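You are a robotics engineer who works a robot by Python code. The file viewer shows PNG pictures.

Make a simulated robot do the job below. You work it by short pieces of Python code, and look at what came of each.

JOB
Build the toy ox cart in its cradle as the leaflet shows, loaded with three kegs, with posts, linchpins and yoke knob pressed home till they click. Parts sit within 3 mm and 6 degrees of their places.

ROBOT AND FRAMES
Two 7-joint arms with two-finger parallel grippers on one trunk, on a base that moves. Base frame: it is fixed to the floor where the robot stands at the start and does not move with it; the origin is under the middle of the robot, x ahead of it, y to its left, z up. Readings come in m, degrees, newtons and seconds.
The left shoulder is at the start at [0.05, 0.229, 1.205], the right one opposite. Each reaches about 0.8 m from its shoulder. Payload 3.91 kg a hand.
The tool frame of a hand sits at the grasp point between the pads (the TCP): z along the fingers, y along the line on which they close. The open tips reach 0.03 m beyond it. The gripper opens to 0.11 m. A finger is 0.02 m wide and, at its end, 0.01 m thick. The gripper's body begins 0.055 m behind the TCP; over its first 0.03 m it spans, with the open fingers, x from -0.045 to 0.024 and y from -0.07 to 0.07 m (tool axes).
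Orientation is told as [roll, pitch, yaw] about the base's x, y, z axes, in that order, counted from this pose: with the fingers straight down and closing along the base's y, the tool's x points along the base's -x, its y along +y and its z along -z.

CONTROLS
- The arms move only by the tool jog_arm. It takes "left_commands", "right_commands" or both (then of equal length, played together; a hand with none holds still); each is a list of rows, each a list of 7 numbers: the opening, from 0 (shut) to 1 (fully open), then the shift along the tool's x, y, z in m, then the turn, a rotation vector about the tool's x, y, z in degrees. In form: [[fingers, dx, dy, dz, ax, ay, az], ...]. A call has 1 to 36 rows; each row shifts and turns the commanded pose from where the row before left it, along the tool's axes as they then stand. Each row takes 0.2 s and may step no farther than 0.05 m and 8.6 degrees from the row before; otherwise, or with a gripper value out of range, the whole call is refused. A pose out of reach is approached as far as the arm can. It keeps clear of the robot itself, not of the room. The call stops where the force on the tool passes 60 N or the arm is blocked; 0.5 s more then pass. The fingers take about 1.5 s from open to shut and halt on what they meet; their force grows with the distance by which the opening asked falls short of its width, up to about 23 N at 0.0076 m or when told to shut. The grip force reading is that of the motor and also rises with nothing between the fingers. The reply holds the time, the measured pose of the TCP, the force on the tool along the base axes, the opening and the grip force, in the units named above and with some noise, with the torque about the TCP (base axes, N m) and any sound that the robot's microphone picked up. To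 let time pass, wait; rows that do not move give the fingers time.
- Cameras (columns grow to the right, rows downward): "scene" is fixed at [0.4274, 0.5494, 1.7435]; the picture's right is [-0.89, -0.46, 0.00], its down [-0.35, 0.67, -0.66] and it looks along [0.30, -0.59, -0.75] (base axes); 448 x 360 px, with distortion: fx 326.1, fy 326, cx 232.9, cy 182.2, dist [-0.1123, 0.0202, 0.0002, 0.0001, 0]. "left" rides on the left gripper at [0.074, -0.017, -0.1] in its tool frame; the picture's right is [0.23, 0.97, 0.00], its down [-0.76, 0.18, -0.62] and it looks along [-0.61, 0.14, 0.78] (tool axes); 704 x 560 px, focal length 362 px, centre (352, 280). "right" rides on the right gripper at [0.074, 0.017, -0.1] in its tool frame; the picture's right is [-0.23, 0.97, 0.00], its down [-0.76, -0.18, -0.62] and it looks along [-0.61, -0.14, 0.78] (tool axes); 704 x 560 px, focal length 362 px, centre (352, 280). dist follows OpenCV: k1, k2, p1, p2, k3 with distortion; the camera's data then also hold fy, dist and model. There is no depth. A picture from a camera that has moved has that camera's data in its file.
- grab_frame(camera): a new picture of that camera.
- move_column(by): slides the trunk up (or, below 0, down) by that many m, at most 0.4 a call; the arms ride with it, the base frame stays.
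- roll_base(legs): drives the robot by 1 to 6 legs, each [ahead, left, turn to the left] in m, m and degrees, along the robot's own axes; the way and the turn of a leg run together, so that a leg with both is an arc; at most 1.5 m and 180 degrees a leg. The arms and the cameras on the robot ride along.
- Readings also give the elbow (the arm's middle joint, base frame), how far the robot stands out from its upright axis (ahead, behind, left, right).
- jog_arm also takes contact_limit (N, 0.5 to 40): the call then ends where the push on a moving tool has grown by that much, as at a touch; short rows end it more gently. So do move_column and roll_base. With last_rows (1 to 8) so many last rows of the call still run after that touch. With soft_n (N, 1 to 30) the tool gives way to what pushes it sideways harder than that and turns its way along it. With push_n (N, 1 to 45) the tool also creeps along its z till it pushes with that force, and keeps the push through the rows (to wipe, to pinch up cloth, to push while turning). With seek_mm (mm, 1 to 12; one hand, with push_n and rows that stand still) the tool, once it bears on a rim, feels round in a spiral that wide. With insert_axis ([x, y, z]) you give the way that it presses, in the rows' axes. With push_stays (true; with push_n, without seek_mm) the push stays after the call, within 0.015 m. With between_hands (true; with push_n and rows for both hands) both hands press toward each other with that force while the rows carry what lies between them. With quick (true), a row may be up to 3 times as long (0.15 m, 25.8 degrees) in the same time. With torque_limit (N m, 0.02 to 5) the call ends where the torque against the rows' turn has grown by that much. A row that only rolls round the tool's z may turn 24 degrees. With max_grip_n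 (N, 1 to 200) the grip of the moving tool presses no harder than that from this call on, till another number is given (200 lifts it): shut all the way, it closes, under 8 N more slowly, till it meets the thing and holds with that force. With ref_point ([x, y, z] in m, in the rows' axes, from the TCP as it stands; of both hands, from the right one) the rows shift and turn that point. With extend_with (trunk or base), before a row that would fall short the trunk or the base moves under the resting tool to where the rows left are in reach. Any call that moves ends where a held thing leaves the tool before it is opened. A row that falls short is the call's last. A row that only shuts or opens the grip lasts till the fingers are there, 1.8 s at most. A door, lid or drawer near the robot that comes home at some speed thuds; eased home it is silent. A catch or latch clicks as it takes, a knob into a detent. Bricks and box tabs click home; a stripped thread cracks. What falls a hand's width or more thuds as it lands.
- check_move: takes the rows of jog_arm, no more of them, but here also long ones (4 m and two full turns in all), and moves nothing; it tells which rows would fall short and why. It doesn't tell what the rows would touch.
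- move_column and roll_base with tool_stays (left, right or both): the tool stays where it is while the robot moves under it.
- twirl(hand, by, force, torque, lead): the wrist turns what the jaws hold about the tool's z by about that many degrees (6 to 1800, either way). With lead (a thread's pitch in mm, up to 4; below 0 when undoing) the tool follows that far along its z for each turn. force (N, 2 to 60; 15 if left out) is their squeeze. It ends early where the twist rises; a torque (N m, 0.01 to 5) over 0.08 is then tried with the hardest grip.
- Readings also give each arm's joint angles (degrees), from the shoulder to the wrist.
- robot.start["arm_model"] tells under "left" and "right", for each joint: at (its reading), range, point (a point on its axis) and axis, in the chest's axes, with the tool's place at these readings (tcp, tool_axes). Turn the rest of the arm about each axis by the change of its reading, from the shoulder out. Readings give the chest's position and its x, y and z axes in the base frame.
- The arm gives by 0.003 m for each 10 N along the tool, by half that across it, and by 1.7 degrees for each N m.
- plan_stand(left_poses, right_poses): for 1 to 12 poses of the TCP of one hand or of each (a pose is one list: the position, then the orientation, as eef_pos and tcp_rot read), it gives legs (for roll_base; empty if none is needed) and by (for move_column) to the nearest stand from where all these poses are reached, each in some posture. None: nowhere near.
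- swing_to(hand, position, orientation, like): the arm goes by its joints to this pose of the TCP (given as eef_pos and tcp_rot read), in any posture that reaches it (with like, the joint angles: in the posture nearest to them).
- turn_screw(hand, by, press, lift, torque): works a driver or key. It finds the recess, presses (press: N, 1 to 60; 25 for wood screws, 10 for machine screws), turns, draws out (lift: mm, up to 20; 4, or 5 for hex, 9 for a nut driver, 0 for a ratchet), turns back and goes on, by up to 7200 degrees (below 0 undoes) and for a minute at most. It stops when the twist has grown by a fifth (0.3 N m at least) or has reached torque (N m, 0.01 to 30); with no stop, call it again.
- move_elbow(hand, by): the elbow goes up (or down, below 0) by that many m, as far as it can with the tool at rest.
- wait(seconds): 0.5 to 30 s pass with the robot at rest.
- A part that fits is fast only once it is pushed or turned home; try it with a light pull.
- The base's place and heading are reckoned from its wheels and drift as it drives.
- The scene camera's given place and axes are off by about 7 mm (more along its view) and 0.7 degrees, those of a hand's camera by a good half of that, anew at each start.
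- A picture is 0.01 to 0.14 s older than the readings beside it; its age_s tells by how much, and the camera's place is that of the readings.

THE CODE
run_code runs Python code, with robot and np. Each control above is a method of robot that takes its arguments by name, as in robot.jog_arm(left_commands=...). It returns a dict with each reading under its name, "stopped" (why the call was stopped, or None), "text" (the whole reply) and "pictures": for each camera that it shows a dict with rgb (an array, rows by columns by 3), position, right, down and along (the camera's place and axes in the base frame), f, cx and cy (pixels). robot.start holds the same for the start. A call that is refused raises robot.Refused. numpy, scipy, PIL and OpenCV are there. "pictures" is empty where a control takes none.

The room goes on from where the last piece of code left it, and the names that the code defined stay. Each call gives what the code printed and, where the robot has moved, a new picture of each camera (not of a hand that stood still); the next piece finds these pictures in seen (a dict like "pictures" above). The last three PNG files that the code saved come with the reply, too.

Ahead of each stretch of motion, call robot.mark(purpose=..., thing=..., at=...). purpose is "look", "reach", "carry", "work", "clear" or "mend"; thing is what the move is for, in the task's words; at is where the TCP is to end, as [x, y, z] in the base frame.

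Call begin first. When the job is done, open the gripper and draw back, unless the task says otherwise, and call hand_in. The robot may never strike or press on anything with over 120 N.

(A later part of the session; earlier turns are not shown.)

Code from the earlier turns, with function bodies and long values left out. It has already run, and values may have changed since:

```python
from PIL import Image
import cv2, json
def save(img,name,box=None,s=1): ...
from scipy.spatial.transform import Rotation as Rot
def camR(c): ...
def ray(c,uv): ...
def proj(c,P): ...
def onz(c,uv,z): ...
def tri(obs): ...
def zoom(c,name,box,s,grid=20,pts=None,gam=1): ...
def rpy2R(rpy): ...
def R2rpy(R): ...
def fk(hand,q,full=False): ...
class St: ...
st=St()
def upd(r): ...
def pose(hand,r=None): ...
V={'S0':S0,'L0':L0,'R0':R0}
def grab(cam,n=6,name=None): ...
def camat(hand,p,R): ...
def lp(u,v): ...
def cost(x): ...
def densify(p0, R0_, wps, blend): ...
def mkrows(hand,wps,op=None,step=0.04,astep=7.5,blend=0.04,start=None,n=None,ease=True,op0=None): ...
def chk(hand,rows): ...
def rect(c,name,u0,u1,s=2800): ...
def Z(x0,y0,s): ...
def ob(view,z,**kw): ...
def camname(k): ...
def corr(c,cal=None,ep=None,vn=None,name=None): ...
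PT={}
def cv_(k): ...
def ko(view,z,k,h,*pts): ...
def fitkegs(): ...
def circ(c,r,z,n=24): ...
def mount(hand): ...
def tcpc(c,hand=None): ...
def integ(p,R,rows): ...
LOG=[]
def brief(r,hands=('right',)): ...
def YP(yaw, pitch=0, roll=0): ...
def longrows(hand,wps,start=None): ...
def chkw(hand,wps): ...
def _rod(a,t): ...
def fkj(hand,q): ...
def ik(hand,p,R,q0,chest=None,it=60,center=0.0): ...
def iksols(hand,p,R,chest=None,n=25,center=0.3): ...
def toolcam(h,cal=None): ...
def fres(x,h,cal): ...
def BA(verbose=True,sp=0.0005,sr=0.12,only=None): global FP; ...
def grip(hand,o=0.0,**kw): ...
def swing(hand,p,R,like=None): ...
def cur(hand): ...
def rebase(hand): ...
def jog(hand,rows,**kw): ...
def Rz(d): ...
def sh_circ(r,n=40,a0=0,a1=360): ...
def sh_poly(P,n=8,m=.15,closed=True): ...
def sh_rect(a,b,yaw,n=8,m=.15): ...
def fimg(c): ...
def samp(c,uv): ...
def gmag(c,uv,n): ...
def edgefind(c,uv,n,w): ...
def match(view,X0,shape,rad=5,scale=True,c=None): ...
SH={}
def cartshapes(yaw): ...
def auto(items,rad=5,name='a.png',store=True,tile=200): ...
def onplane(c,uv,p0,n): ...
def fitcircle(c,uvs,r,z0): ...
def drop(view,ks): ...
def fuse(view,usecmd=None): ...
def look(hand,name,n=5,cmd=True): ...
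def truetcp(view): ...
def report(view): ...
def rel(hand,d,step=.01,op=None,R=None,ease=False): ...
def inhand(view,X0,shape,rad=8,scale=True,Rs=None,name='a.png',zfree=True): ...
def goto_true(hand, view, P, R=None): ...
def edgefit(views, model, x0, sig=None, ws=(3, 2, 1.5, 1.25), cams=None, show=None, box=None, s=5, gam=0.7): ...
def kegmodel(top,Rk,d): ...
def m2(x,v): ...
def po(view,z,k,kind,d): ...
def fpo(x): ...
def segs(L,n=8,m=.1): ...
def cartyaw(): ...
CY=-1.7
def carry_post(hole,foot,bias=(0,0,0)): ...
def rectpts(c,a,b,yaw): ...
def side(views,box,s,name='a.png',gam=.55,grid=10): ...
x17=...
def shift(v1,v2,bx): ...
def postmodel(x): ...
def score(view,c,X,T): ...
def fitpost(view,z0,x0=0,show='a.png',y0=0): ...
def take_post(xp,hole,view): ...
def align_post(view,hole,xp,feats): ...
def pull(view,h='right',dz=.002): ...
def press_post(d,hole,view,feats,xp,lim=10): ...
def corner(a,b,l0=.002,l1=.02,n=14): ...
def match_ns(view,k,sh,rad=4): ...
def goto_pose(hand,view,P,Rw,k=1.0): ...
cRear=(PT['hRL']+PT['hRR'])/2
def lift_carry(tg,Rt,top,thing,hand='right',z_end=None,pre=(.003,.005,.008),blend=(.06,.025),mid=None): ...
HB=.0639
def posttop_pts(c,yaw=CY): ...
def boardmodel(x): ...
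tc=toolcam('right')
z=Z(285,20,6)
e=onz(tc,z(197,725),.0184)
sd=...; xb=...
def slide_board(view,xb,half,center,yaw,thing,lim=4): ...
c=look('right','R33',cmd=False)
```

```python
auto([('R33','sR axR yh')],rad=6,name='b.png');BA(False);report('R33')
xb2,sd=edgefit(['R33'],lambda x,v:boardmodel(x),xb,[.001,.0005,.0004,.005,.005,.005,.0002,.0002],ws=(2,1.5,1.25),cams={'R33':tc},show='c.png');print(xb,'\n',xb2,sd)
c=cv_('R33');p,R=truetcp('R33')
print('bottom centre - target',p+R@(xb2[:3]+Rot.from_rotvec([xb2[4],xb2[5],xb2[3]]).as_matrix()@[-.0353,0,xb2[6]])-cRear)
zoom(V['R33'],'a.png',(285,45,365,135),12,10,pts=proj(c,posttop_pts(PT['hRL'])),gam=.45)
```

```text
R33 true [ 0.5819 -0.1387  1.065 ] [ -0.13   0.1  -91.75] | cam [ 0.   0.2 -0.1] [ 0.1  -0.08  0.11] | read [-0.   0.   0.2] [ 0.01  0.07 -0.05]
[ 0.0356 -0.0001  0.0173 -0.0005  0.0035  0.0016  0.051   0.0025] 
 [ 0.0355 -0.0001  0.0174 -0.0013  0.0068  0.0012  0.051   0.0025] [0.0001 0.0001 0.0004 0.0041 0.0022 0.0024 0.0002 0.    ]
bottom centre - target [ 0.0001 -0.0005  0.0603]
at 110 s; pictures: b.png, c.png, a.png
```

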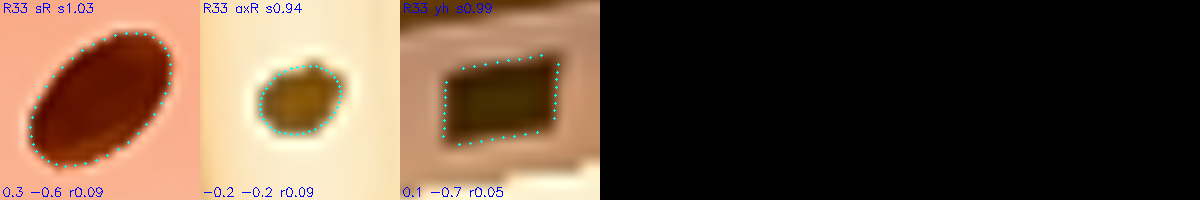

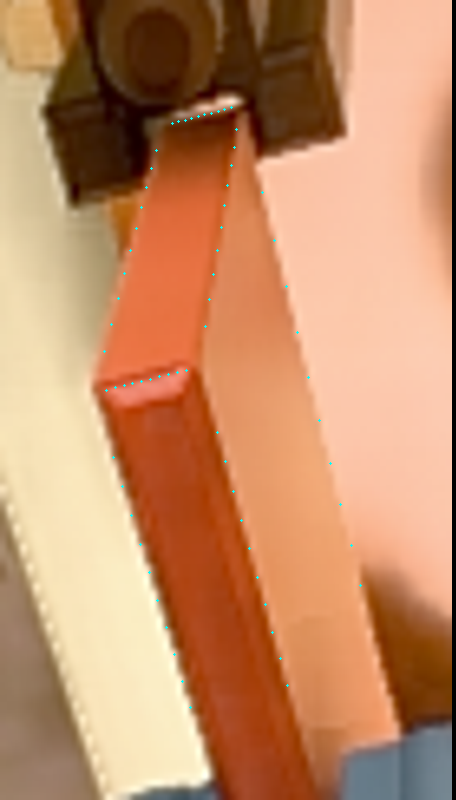

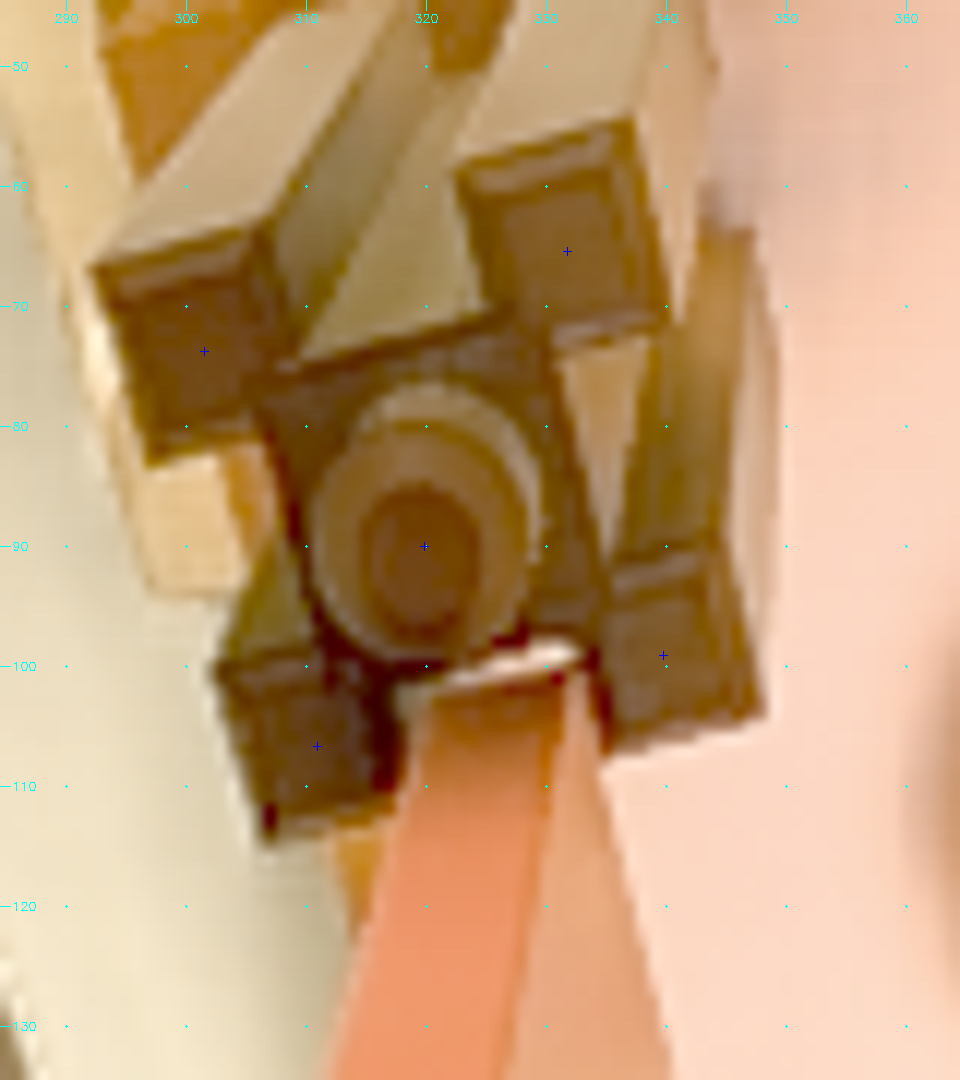

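```python
st.cmd['right']=truetcp('R33');pc,Rn=cur('right')
rows=mkrows('right',[(pc+[0,.0007,.0005],Rn)],n=1)
s=integ(pc,Rn,rows);rows+=mkrows('right',[(pc+[0,.0007,-.067],Rn)],step=.005,ease=False,start=s)
r=jog('right',rows,contact_limit=4);brief(r)
c=look('right','R34',cmd=False)
```

```text
t=111.4 stopped=stopped in row 3 (right hand): the force on the tool changed by as much as was asked; the commanded pose now lies on the row's line, as far along as the tool got err=[ 0.2 -0.2 68.2] [ 0.1 -0.1  0. ]
 right p=[0.5823, -0.1386, 1.0651] rot=[-0.2, 0.1, -91.8] F=[-0.1, -0.5, 0.5] T=[0.03, -0.01, 0.0] w=0.0038 g=23.5 q=[112.1, 13.0, -103.1, 108.9, -71.6, 76.0, 3.1]
 | right joints allow a turn about the tool's z of: [210.0, -170.0]
 | heard: pop
 | stopped in row 3 (right hand): the force on the tool changed by as much as was asked; the commanded pose now lies on the row's line, as far along as the tool got chest [0.2333, -0.1545, 1.2094]
at 111 s; pictures: scene
```

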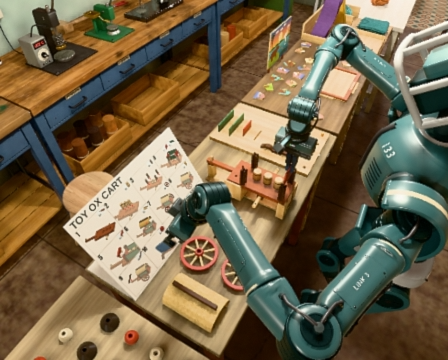

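```python
side(['R33','R34'],(280,30,395,215),6,gam=.5)
for nm,bx in (('near post',(290,50,350,98)),('kegs',(370,60,600,180)),('FR post',(560,130,680,225)),('board',(305,115,350,190)),('far post',(352,178,380,196)),('yoke',(440,270,590,320))): print(nm,shift('R33','R34',bx))
Image.fromarray(np.clip(np.abs(V['R34']['rgb'].astype(int)-V['R33']['rgb'])*4,0,255).astype(np.uint8)[:330]).resize((1408,660)).save('b.png')
```

```text
Traceback (most recent call last):
  File "code75", line 3, in <module>
    for nm,bx in (('near post',(290,50,350,98)),('kegs',(370,60,600,180)),('FR post',(560,130,680,225)),('board',(305,115,350,190)),('far post',(352,178,380,196)),('yoke',(440,270,590,320))): print(nm,shift('R33','R34',bx))
                                                                                                                                                                                                         ~~~~~^^^^^^^^^^^^^^^^
  File "code54", line 11, in shift
    A=g(V[v1]['rgb'],bx);B=g(V[v2]['rgb'],bx);w=np.eye(2,3,dtype=np.float32)
TypeError: 'numpy.ndarray' object is not callable
at 111 s; pictures: a.png
```

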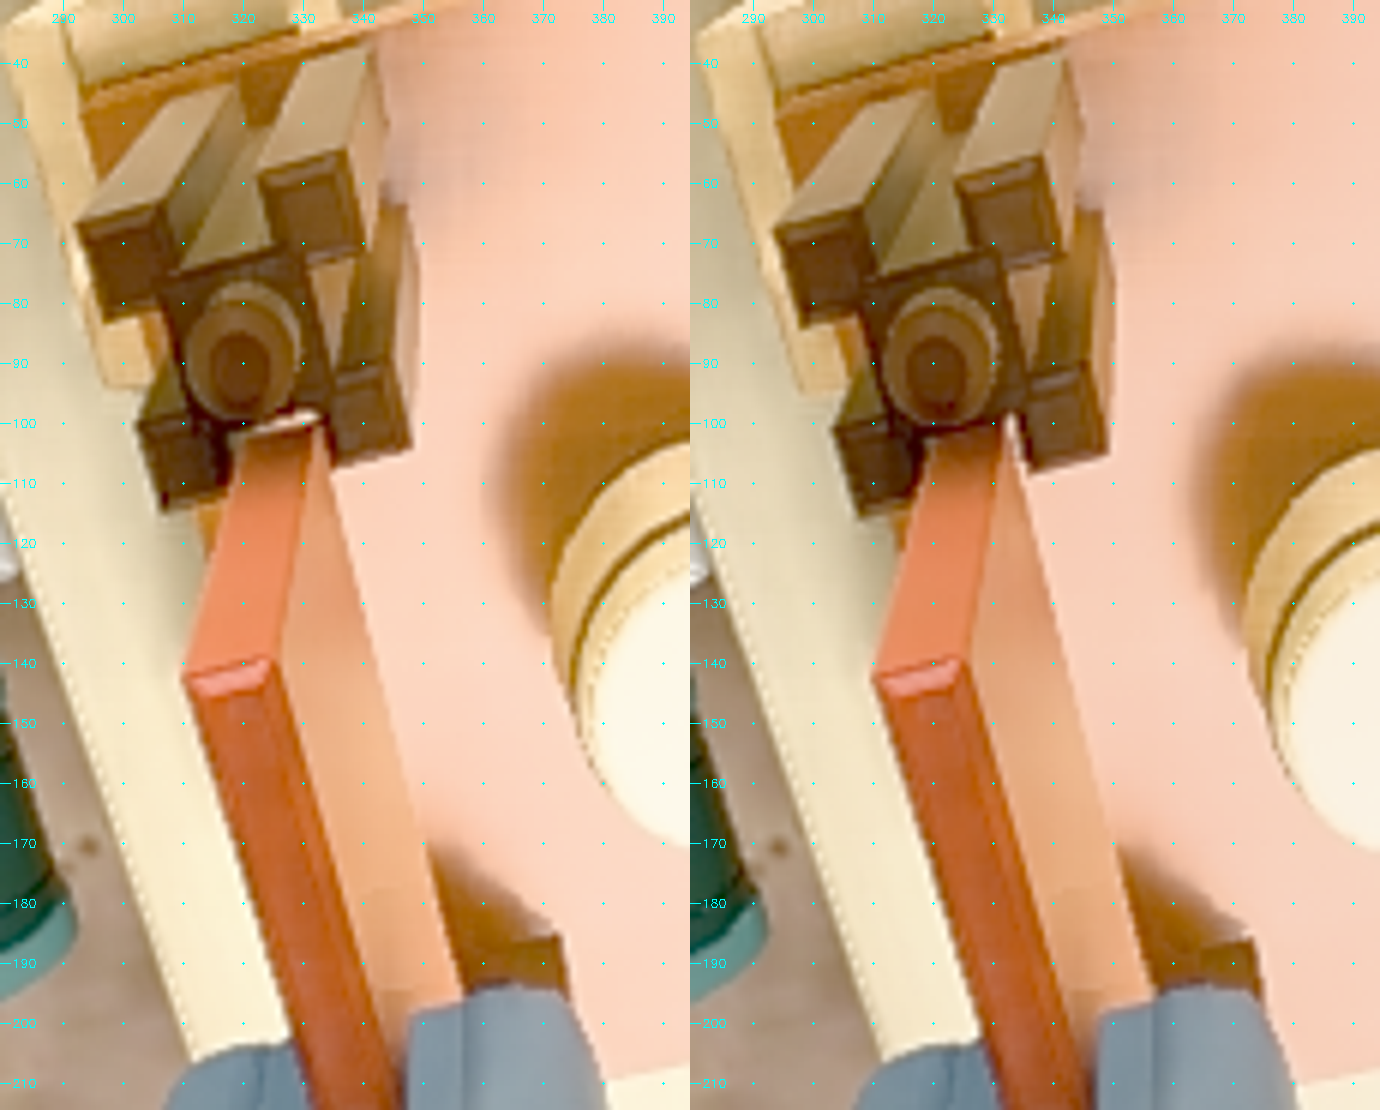

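```python
def _gray(im,bx): return cv2.cvtColor(im,cv2.COLOR_RGB2GRAY)[bx[1]:bx[3],bx[0]:bx[2]].astype(np.float32)
def shift(v1,v2,bx):
    w=np.eye(2,3,dtype=np.float32)
    try: cc,w=cv2.findTransformECC(_gray(V[v1]['rgb'],bx),_gray(V[v2]['rgb'],bx),w,cv2.MOTION_TRANSLATION,(3,100,1e-6),None,3)
    except cv2.error: return None
    return w[:,2].round(2)
for nm,bx in (('near post top',(290,55,345,96)),('near post foot',(305,33,346,52)),('keg1',(368,100,435,178)),('FR post',(560,130,680,225)),('board top',(305,125,335,160)),('far post foot',(357,178,380,192)),('yoke',(440,270,590,320)),('cradle',(275,12,340,45)),('axle',(448,190,475,240))): print(nm,shift('R33','R34',bx))
Image.fromarray(np.clip(np.abs(V['R34']['rgb'].astype(int)-V['R33']['rgb'])*4,0,255).astype(np.uint8)[:330]).resize((1408,660)).save('b.png')
side(['R33','R34'],(300,82,350,122),14,gam=.4)
S1=grab('scene',10,'S1');zoom(S1,'c.png',(225,140,315,225),10,0)
```

```text
near post top [1.13 0.87]
near post foot [0.95 0.96]
keg1 [0.86 0.95]
FR post [0.64 0.97]
board top [ 0.07 -0.01]
far post foot [0.58 0.78]
yoke [0.31 0.43]
cradle [0.79 0.87]
axle [0.52 0.65]
at 111 s; pictures: b.png, a.png, c.png
```

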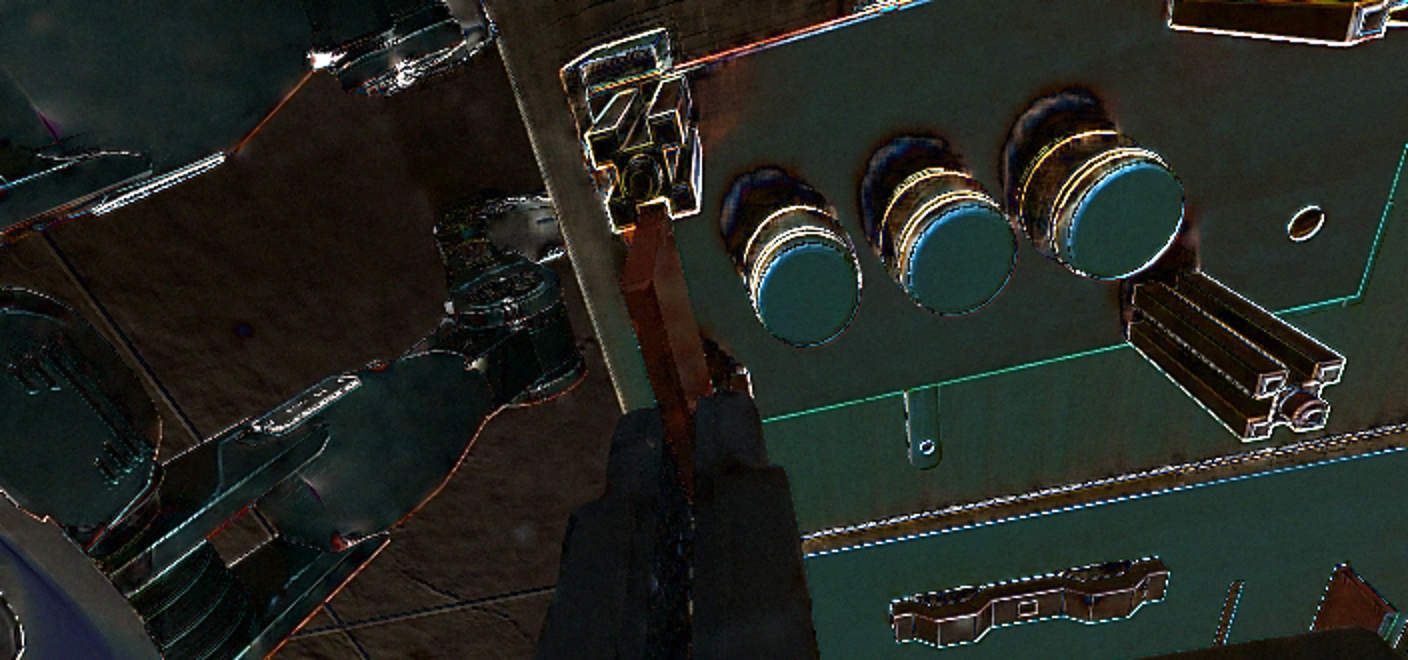

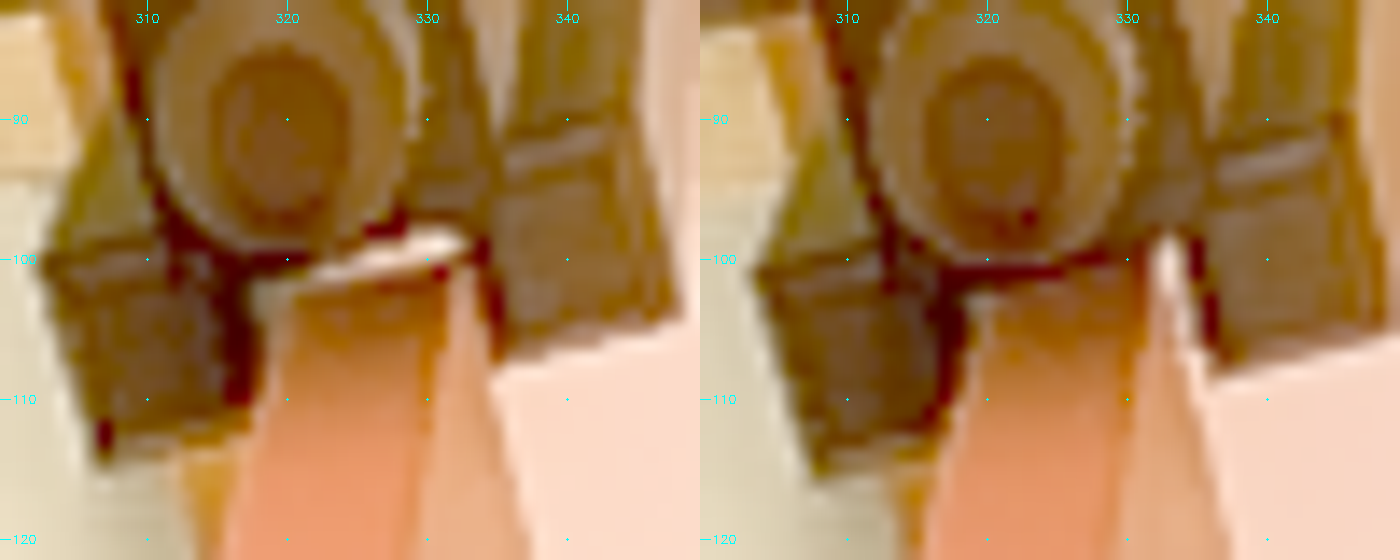

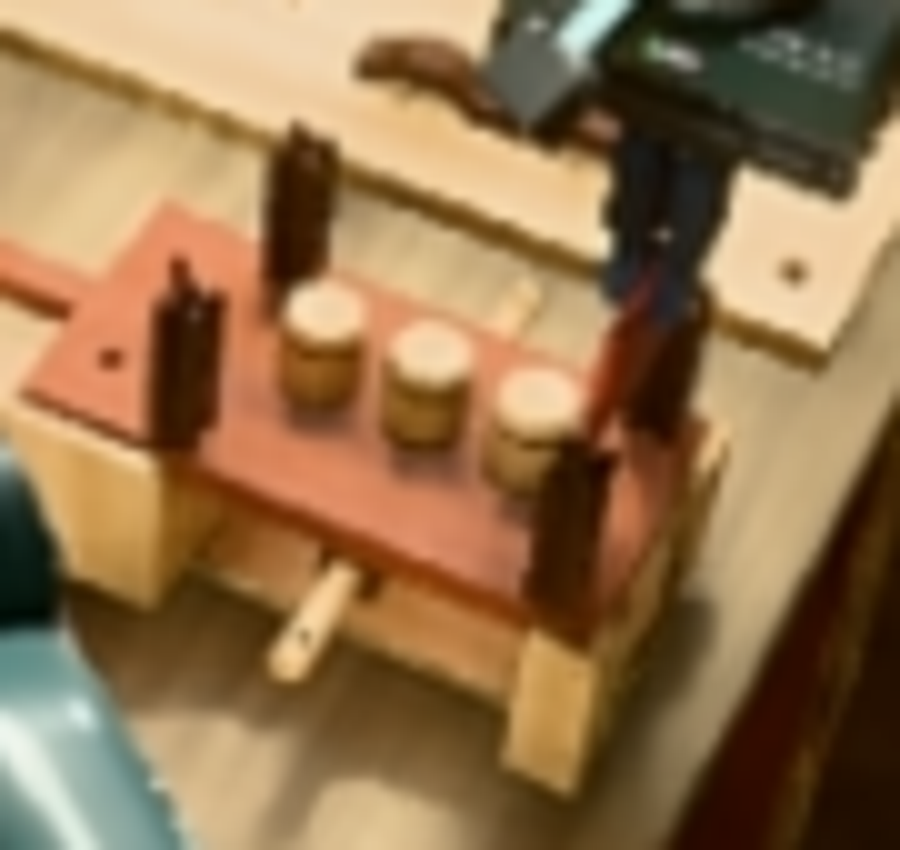

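```python
auto([('R34','sR axR yh')],rad=6,name='b.png');BA(False);report('R33');report('R34')
def posttopmodel(c,x):
    # x: dx,dy,yaw,bar top height,core top height,core half,pin top height
    o=c+[x[0],x[1],0];R=Rz(CY+x[2]);X=[];T=[]
    for sx in (-1,1):
        for sy in (-1,1):
            a,b=sh_rect(.0058,.0058,0,4,.2);X.append(a+[sx*.0061,sy*.0061,x[3]-.001]);T.append(b)
    a,b=sh_rect(2*x[5],2*x[5],0,6,.28);X.append(a+[0,0,x[4]]);T.append(b)
    a,b=sh_circ(.0019,12);X.append(a+[0,0,x[6]]);T.append(b)
    return o+np.vstack(X)@R.T,np.vstack(T)@R.T
for vs,k in ((['R32','R33','R34'],'hRL'),(['R32','R33'],'hFR')):
    x,sd=edgefit(vs,lambda x,v:posttopmodel(PT[k],x),[0,0,0,.0639,.0615,.005,.0699],[.001,.001,2,.001,.002,.001,.001],ws=(2,1.5,1.25),show='a.png' if k=='hRL' else 'c.png',gam=.5);print(k,x*1e3,sd*1e3)
c=cv_('R30');z=Z(300,50,5);zt=PT['r1tL'][2]
print('board lengths',np.linalg.norm(onz(c,z(134,351),zt-.001)-onz(c,z(330,1104),zt-.0005)),np.linalg.norm(onz(c,z(837,180),zt-.001)-onz(c,z(858,1009),zt-.0005)))
print('post spacing',np.linalg.norm(PT['hRL']-PT['hRR']),np.linalg.norm(PT['hFL']-PT['hFR']),np.linalg.norm(PT['hFL']-PT['hRL']))
```

```text
R33 true [ 0.5819 -0.1387  1.065 ] [ -0.12   0.1  -91.75] | cam [-0.   0.2 -0.2] [ 0.09 -0.07  0.11] | read [-0.   0.   0.2] [ 0.    0.08 -0.05]
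R34 true [ 0.5819 -0.1382  1.0653] [ -0.2    0.15 -91.77] | cam [ 0.3 -0.1  0.9] [ 0.01 -0.17  0.03] | read [ 0.4 -0.4 -0.2] [-0.05 -0.   -0.03]
hRL [ -0.1506   0.0497 138.1652  63.3275  63.1282   4.9944  69.9425] [  0.0685   0.0784 261.1388   0.4664   0.551    0.0441   0.7595]
hFR [ 0.834  -0.7395 27.5183 63.2915 60.4516  4.9344 70.2234] [  0.3413   0.3354 428.0842   0.4819   0.5245   0.1319   0.4844]
board lengths 0.0707078024659912 0.07064465151825
post spacing 0.08192967312031232 0.08192220012149554 0.13560709869715032
at 111 s; pictures: b.png, a.png, c.png
```

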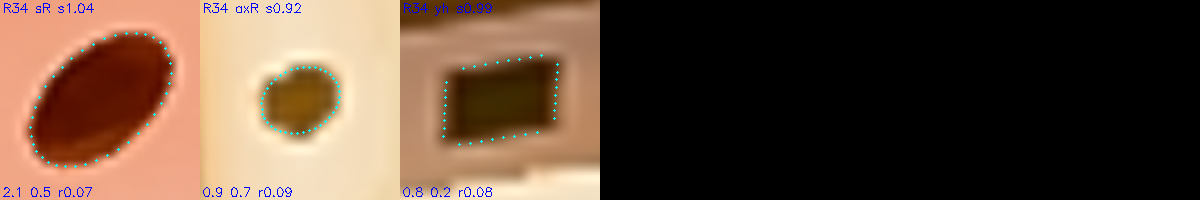

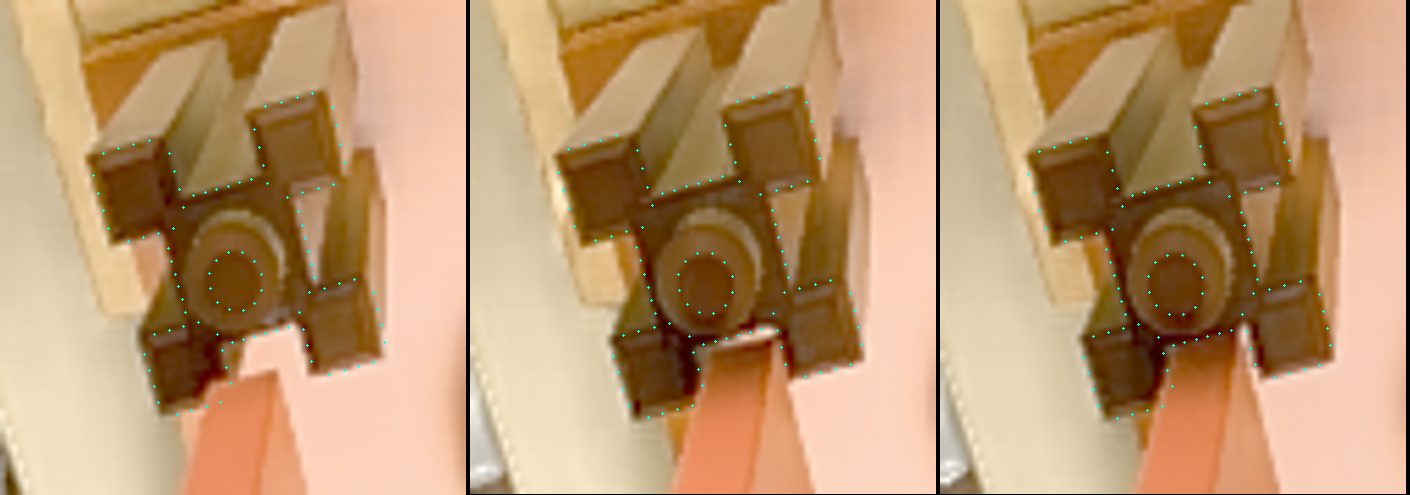

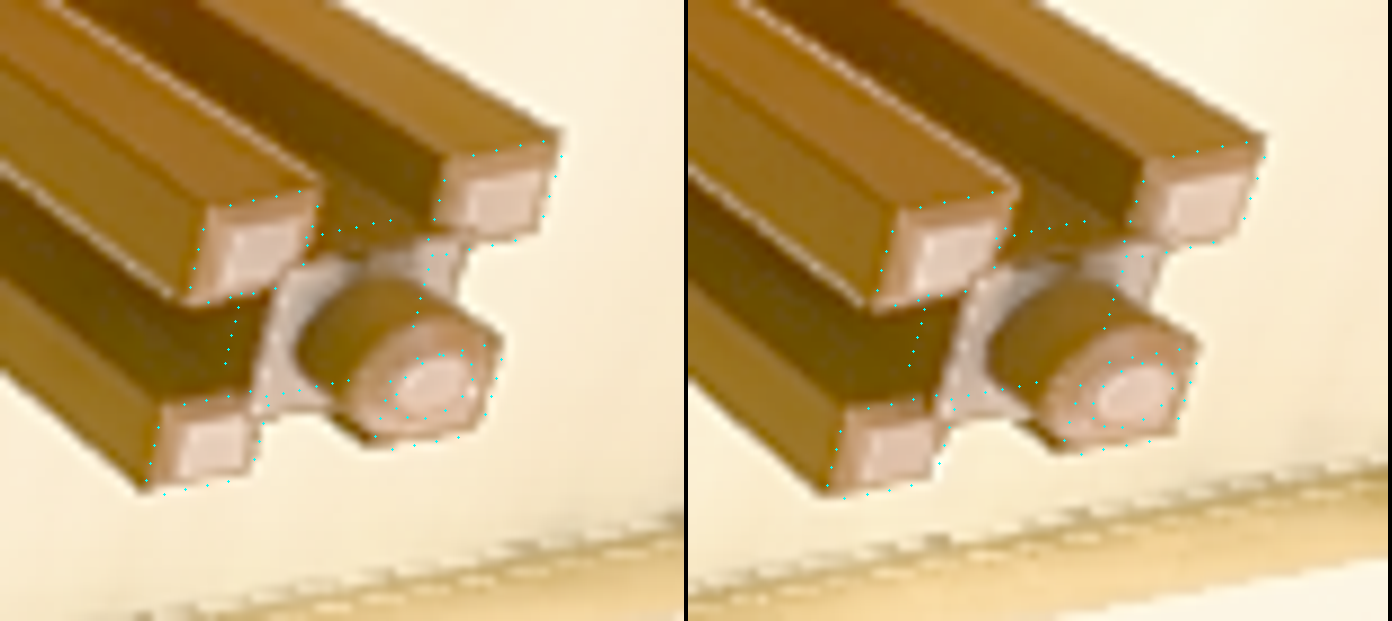

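```python
for v in ('R32','R33','R34'):
    im=V[v]['rgb'].astype(int)
    print(v,'bottom u=328:',[tuple(int(a) for a in im[y,328]) for y in range(95,104)])
    print(v,'top u=317:',[int(im[y,317].sum()) for y in range(137,148)])
print(shift('R33','R34',(306,134,330,150)),shift('R32','R33',(306,134,330,150)),shift('R31','R32',(309,134,326,150)))
print(LOG[-1][2])
```

```text
R32 bottom u=328: [(250, 173, 134), (250, 168, 128), (248, 164, 124), (248, 162, 123), (251, 165, 127), (252, 163, 125), (174, 72, 34), (175, 64, 25), (184, 68, 27)]
R32 top u=317: [328, 325, 332, 299, 221, 374, 370, 338, 223, 168, 202]
R33 bottom u=328: [(44, 15, 0), (31, 4, 0), (25, 0, 0), (35, 0, 0), (108, 55, 27), (200, 139, 108), (90, 36, 11), (51, 6, 0), (62, 17, 1)]
R33 top u=317: [349, 348, 357, 346, 247, 416, 408, 386, 290, 192, 205]
R34 bottom u=328: [(63, 29, 4), (60, 28, 6), (56, 27, 8), (43, 17, 3), (26, 2, 0), (26, 0, 0), (46, 13, 4), (51, 12, 1), (58, 15, 0)]
R34 top u=317: [327, 325, 335, 326, 229, 388, 383, 356, 273, 180, 192]
[ 0.05 -0.04] [0.04 0.34] [ 0.67 -0.32]
time: 111.4
left_eef_pos: [0.7428, 0.2208, 1.091]
left_tcp_rot: [0.3, -32.0, 3.9]
left_ft_force: [-0.2, 0.3, 0.3]
left_ft_torque: [-0.05, -0.01, -0.03]
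left_gripper_width: 0.1098
left_finger_force: 0.1
left_joint angles: [104.2, 73.6, -98.8, 108.6, -105.7, 68.8, -138.0]
left_elbow: [0.383, 0.3689, 1.2334]
right_eef_pos: [0.5823, -0.1386, 1.0651]
right_tcp_rot: [-0.2, 0.1, -91.8]
right_ft_force: [-0.1, -0.5, 0.5]
right_ft_torque: [0.03, -0.01, 0.0]
right_gripper_width: 0.0038
right_finger_force: 23.5
right_joint angles: [112.1, 13.0, -103.1, 108.9, -71.6, 76.0, 3.1]
right_elbow: [0.5691, -0.4332, 1.3203]
right joints allow a turn about the tool's z of: [210.0, -170.0]
trunk travel left (down, up): [-0.429, 0.074]
robot x, y, heading: [0.2357, -0.1548, 0.3]
stands out: [0.54, 0.295, 0.584, 0.336]
chest position: [0.2333, -0.1545, 1.2094]
chest axes: [[1.0, 0.004, 0.0], [-0.004, 1.0, 0.0], [0.0, 0.0, 1.0]]
heard: pop
stopped in row 3 (right hand): the force on the tool changed by as much as was asked; the commanded pose now lies on the row's line, as far along as the tool got
at 111 s; pictures: none, as the robot has not moved
```

```python
robot.mark(purpose='mend',thing='end board',at=[.5818,-.1386,1.0665])
st.cmd['right']=truetcp('R34')
r=jog('right',rel('right',[0,-.0004,.0018],step=.002));brief(r)
look('right','R35',cmd=False)
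side(['R33','R34','R35'],(300,82,345,122),10,gam=.4)
for nm,bx in (('near post top',(290,55,345,96)),('near post foot',(305,33,346,52)),('keg1',(368,100,435,178)),('FR post',(560,130,680,225)),('board top',(305,125,335,160)),('yoke',(440,270,590,320))): print(nm,shift('R34','R35',bx))
```

```text
t=111.9 stopped=None err=[-0.5  0.3 -0.7] [ 0.  -0.1  0. ]
 right p=[0.581, -0.1384, 1.0669] rot=[-0.2, 0.1, -91.8] F=[0.1, -0.4, -0.5] T=[0.0, -0.04, 0.0] w=0.0038 g=23.4 q=[112.2, 13.0, -102.9, 108.8, -71.4, 76.2, 3.0]
 | right joints allow a turn about the tool's z of: [210.0, -170.0] chest [0.2333, -0.1545, 1.2094]
near post top [ 0.21 -0.72]
near post foot [ 0.21 -0.35]
keg1 [-0.33 -0.81]
FR post [-1.68 -1.3 ]
board top [ 0.03 -0.04]
yoke [-0.32 -0.92]
at 112 s; pictures: scene, a.png
```

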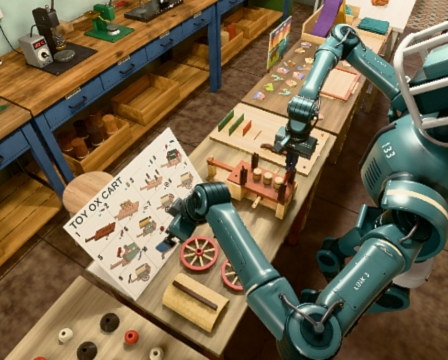

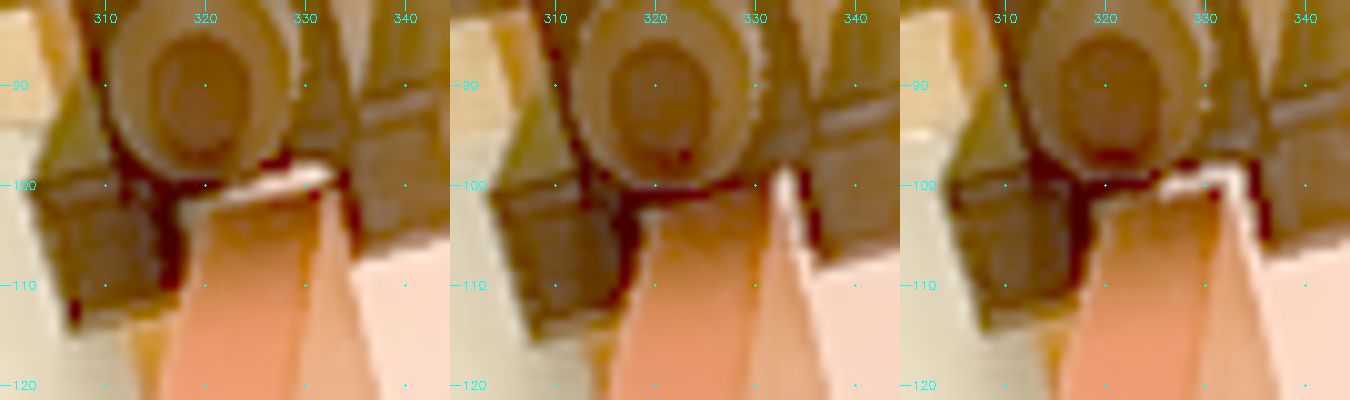

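```python
pc,Rn=cur('right')
rows=mkrows('right',[(pc+[0,-.0004,0],Rn)],n=1);s=integ(pc,Rn,rows)
rows+=mkrows('right',[(pc+[0,-.0004,-.007],Rn)],step=.0007,ease=False,start=s)
r=jog('right',rows,contact_limit=2.5);brief(r)
look('right','R36',cmd=False)
side(['R33','R35','R36'],(300,82,345,122),10,gam=.4)
```

```text
t=114.4 stopped=None err=[ 0.7  0.  -0.8] [ 0.  -0.1  0.1]
 right p=[0.582, -0.1391, 1.0593] rot=[-0.2, 0.1, -91.9] F=[0.6, 0.1, 0.0] T=[-0.01, 0.03, -0.01] w=0.0038 g=22.9 q=[111.5, 13.0, -103.6, 109.0, -72.3, 75.6, 3.3]
 | right joints allow a turn about the tool's z of: [210.0, -170.0] chest [0.2333, -0.1545, 1.2094]
at 114 s; pictures: scene, right, a.png
```

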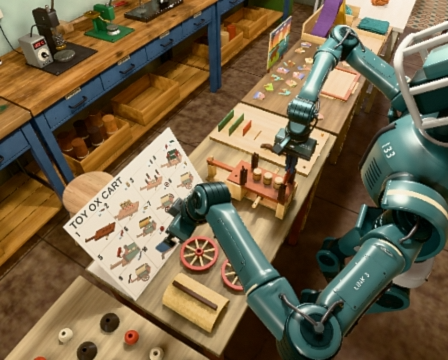

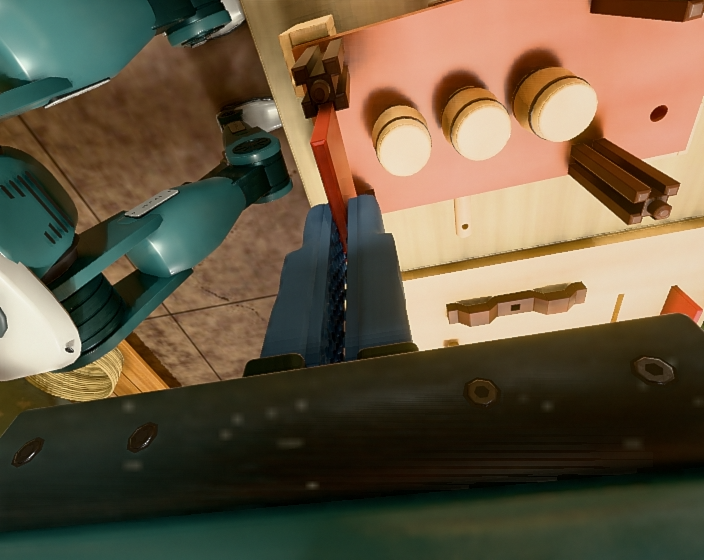

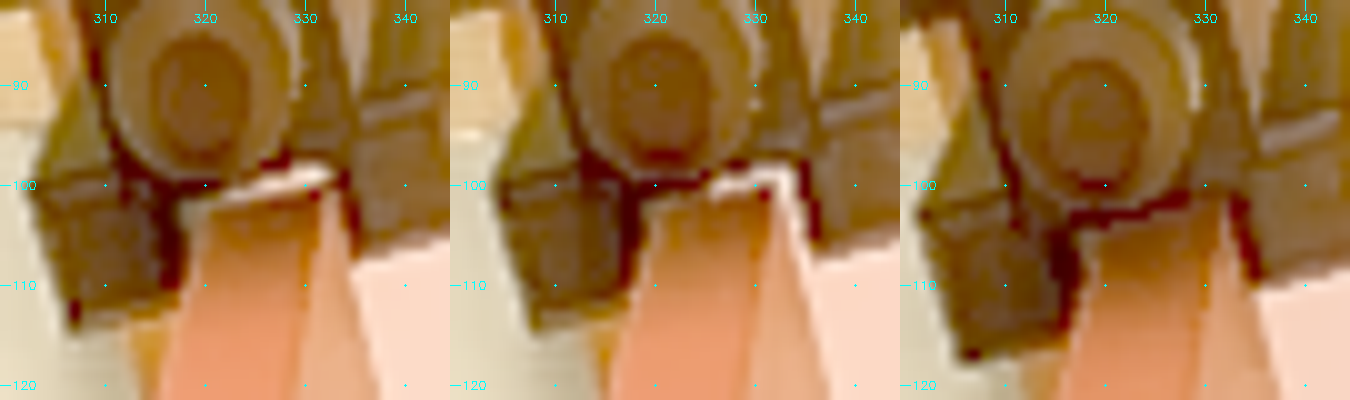

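```python
robot.mark(purpose='carry',thing='end board',at=[.5818,-.139,1.0014])
def down_rows(hand,fast,slow,sf=.004,ss=.0012):
    pc,Rn=cur(hand);rows=mkrows(hand,[(pc-[0,0,fast],Rn)],step=sf,ease=False) if fast>0 else [];s=integ(pc,Rn,rows)
    return rows+mkrows(hand,[(pc-[0,0,fast+slow],Rn)],step=ss,ease=False,start=s)
r=jog('right',down_rows('right',.053,.009),contact_limit=3);brief(r)
look('right','R37',cmd=False)
```

```text
t=118.9 stopped=stopped in row 20 (right hand): the force on the tool changed by as much as was asked; the commanded pose now lies on the row's line, as far along as the tool got err=[-1.3  1.2  5.3] [-0.  -0.1  0.1]
 right p=[0.5804, -0.1383, 1.0026] rot=[-0.2, 0.1, -91.8] F=[-0.4, 0.2, 1.7] T=[-0.03, -0.02, -0.02] w=0.0038 g=23.2 q=[106.1, 11.4, -108.6, 109.4, -79.5, 70.6, 5.6]
 | right joints allow a turn about the tool's z of: [210.0, -170.0]
 | heard: pop
 | stopped in row 20 (right hand): the force on the tool changed by as much as was asked; the commanded pose now lies on the row's line, as far along as the tool got chest [0.2333, -0.1545, 1.2094]
at 119 s; pictures: scene, right
```

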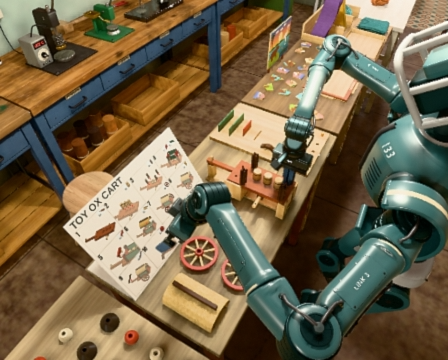

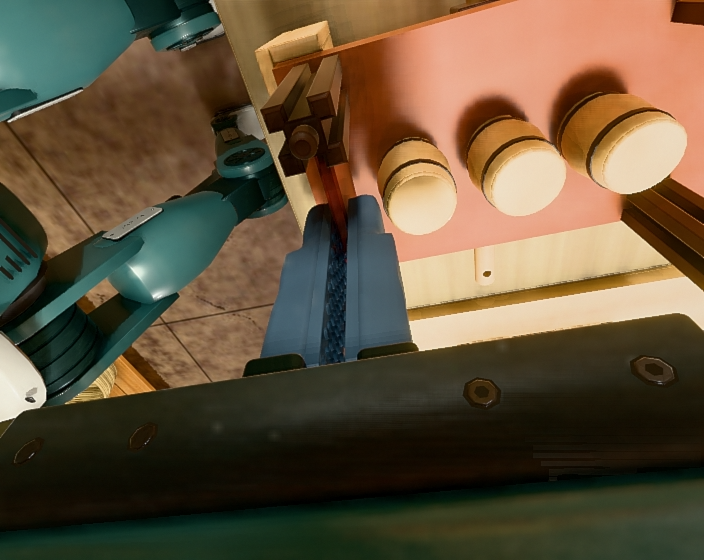

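```python
auto([('R37','axR')],rad=6,name='b.png');match_ns('R37','bRL',SH['bRL'],3);drop('R37','bRL');BA(False);report('R37')
c=cv_('R37')
cor=[PT['hRL']+Rz(CY)@[sx*.009,sy*.009,0] for sx,sy in ((-1,1),(1,1))]
zoom(V['R37'],'a.png',(245,15,385,215),6,10,pts=proj(c,posttop_pts(PT['hRL'])+cor+[PT['bRL']]),gam=.5)
```

```text
R37 bRL [ 0.9 -2.7] 0.22
R37 true [ 0.5813 -0.1382  1.0031] [ -0.03   0.09 -91.67] | cam [-0.7  0.4  0.2] [ 0.05  0.04 -0.03] | read [-0.9 -0.1 -0.5] [ 0.02  0.17 -0.13]
at 119 s; pictures: b.png, a.png
```

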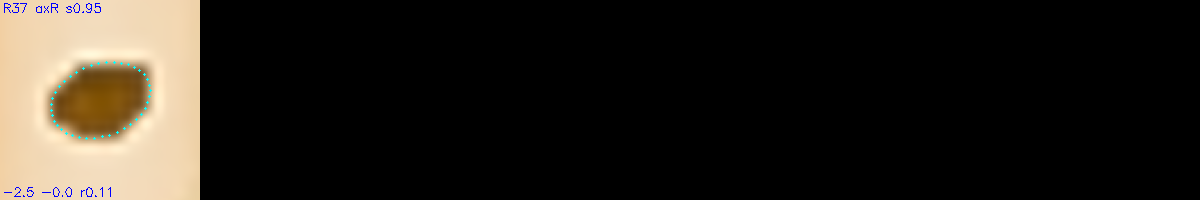

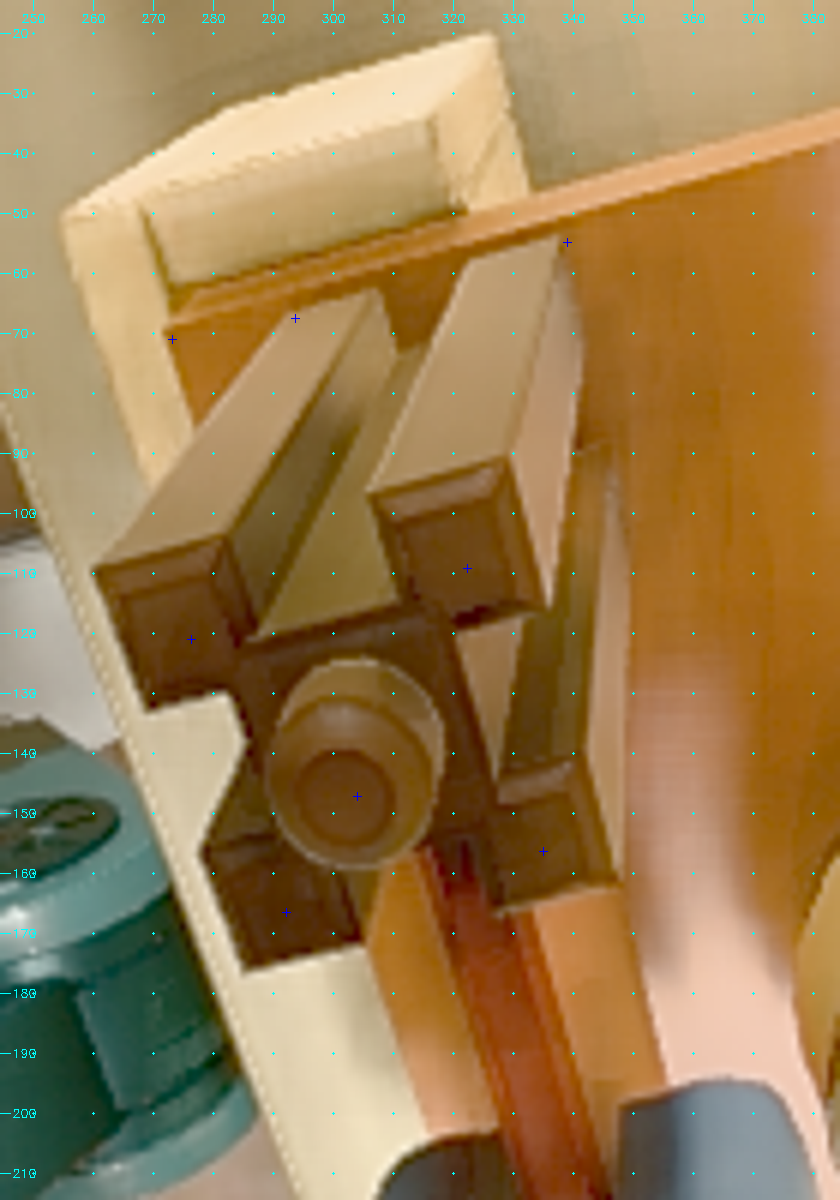

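```python
st.cmd['right']=(truetcp('R37')[0]-[0,0,.0008],truetcp('R37')[1])
p,R=cur('right');robot.mark(purpose='clear',thing='end board',at=[p[0],p[1],1.05])
r=grip('right',0.08);brief(r)
Rb=YP(-91.7);gp=PT['hRL']+[0,0,.066]
robot.mark(purpose='mend',thing='post',at=list(gp))
r=jog('right',mkrows('right',[(p+[0,0,.052],Rb),(gp+[0,0,.05],Rb),(gp,Rb)],blend=.012,step=.025,op=lambda u:.08 if u<.25 else .28));brief(r)
look('right','R38');xp=fitpost('R38',.066)
```

```text
t=119.5 stopped=None err=[-0.7  0.4  1. ] [ 0.1  0.  -0. ]
 right p=[0.5804, -0.1383, 1.0026] rot=[-0.2, 0.1, -91.8] F=[-0.6, -0.4, 0.0] T=[0.05, 0.01, 0.01] w=0.0081 g=0.1 q=[106.1, 11.4, -108.6, 109.4, -79.5, 70.6, 5.6]
 | left_mean force: [0.31, 0.1, -0.04]
 | right_mean force: [-0.05, 0.09, 0.03]
 | right joints allow a turn about the tool's z of: [210.0, -170.0] chest [0.2333, -0.1545, 1.2094]
t=121.4 stopped=None err=[0.4 1.1 1.1] [ 0.2  0.1 -0. ]
 right p=[0.5824, -0.0979, 1.003] rot=[-0.2, 0.1, -91.8] F=[-0.5, 0.0, -0.1] T=[0.02, 0.01, 0.0] w=0.031 g=0.2 q=[104.7, 4.0, -106.9, 102.4, -78.3, 71.7, 6.2]
 | right joints allow a turn about the tool's z of: [200.0, -180.0] chest [0.2333, -0.1545, 1.2094]
R38 foot mm [ 1.85  0.56 64.18] tilt [-0.03  0.15 -0.12] sd [0.35 0.15 0.76]
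at 121 s; pictures: scene, right, a.png
```

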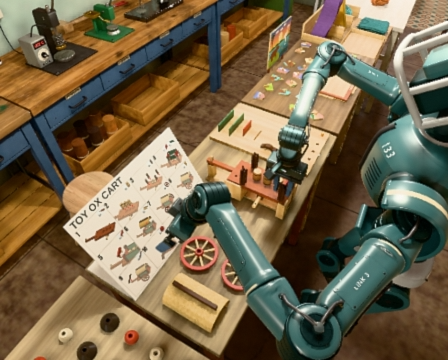

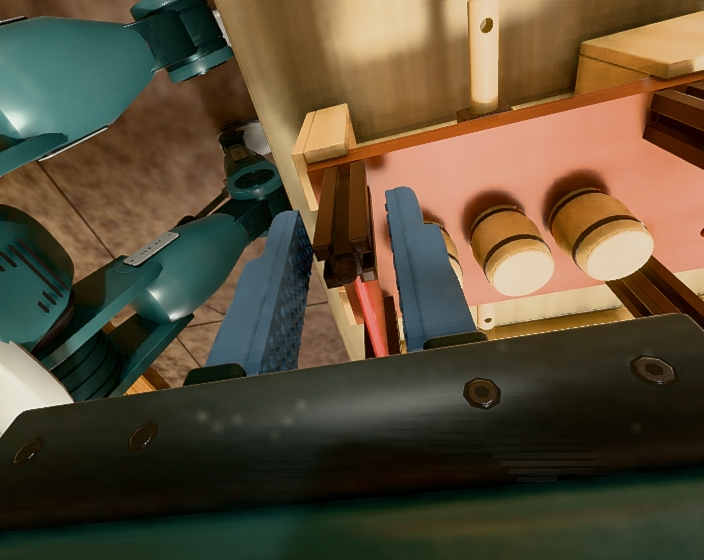

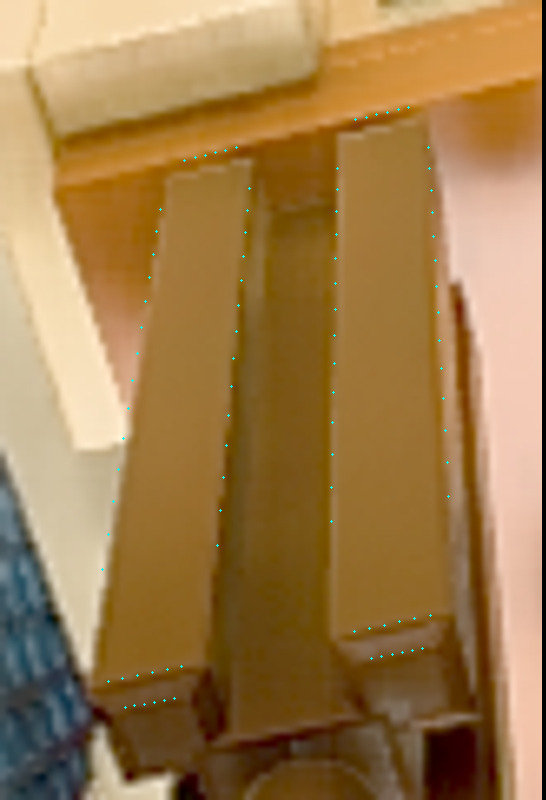

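```python
def fitpost2(view,z0,x0=0,show='a.png'):
    x,sd=edgefit([view],lambda x,v:postmodel(x),[x0,0,z0,0,0,0,.009,.003,x17[8]],[.0015,.0005,.001,.004,.003,.005,.0001,.0003,.0001],ws=(1.5,1.25),cams={view:toolcam('right')},show=show,gam=.5)
    print(view,'foot mm',(x[:3]*1e3).round(2),'tilt',np.degrees(x[3:6]).round(2));return x
xp=fitpost2('R38',.0665,.0004,'c.png')
r=jog('right',[[.22,0,float(np.clip(xp[1],-.0005,.0005)),0,0,0,0],[0,0,0,0,0,0,0]],max_grip_n=14);brief(r)
look('right','R39',cmd=False)
r=jog('right',rel('right',[0,0,.0022],step=.0011)+[[0,0,0,0,0,0,0]]*3);brief(r)
look('right','R40',cmd=False)
for nm,bx in (('kegs',(465,185,660,300)),('cradle',(290,100,355,160)),('axle',(460,2,520,125)),('post',(316,180,370,285)),('cradle2',(575,10,700,80))): print(nm,shift('R39','R40',bx))
side(['R39','R40'],(285,130,400,300),6,'b.png')
```

```text
R38 foot mm [ 1.36  0.38 65.27] tilt [-0.01  0.29 -0.09]
t=122.4 stopped=None err=[-0.3 -0.6 -0.7] [0.1 0.1 0. ]
 right p=[0.5828, -0.0985, 1.0017] rot=[-0.2, 0.1, -91.8] F=[-1.2, 0.1, 0.6] T=[0.0, 0.01, 0.0] w=0.0178 g=11.5 q=[104.7, 4.2, -107.0, 102.5, -78.4, 71.7, 6.2]
 | right joints allow a turn about the tool's z of: [200.0, -180.0]
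 | heard: snap chest [0.2331, -0.1545, 1.2094]
t=123.5 stopped=None err=[-0.  -0.5  1.2] [ 0.1  0.1 -0.1]
 right p=[0.5829, -0.0968, 1.0038] rot=[-0.2, 0.1, -91.8] F=[0.2, -1.3, -0.2] T=[-0.01, -0.02, 0.02] w=0.0176 g=13.5 q=[104.9, 4.2, -106.7, 102.4, -78.1, 71.9, 6.0]
 | left_mean force: [-0.15, -0.06, 0.04]
 | right_mean force: [0.01, 0.32, -0.01]
 | right joints allow a turn about the tool's z of: [200.0, -180.0]
 | heard: pop chest [0.2333, -0.1545, 1.2094]
kegs [-1.73 -3.05]
cradle [-0.2  -0.69]
axle [-0.52 -1.35]
post [ 0.16 -0.28]
cradle2 [-3.29  0.15]
at 124 s; pictures: scene, right, c.png, b.png
```

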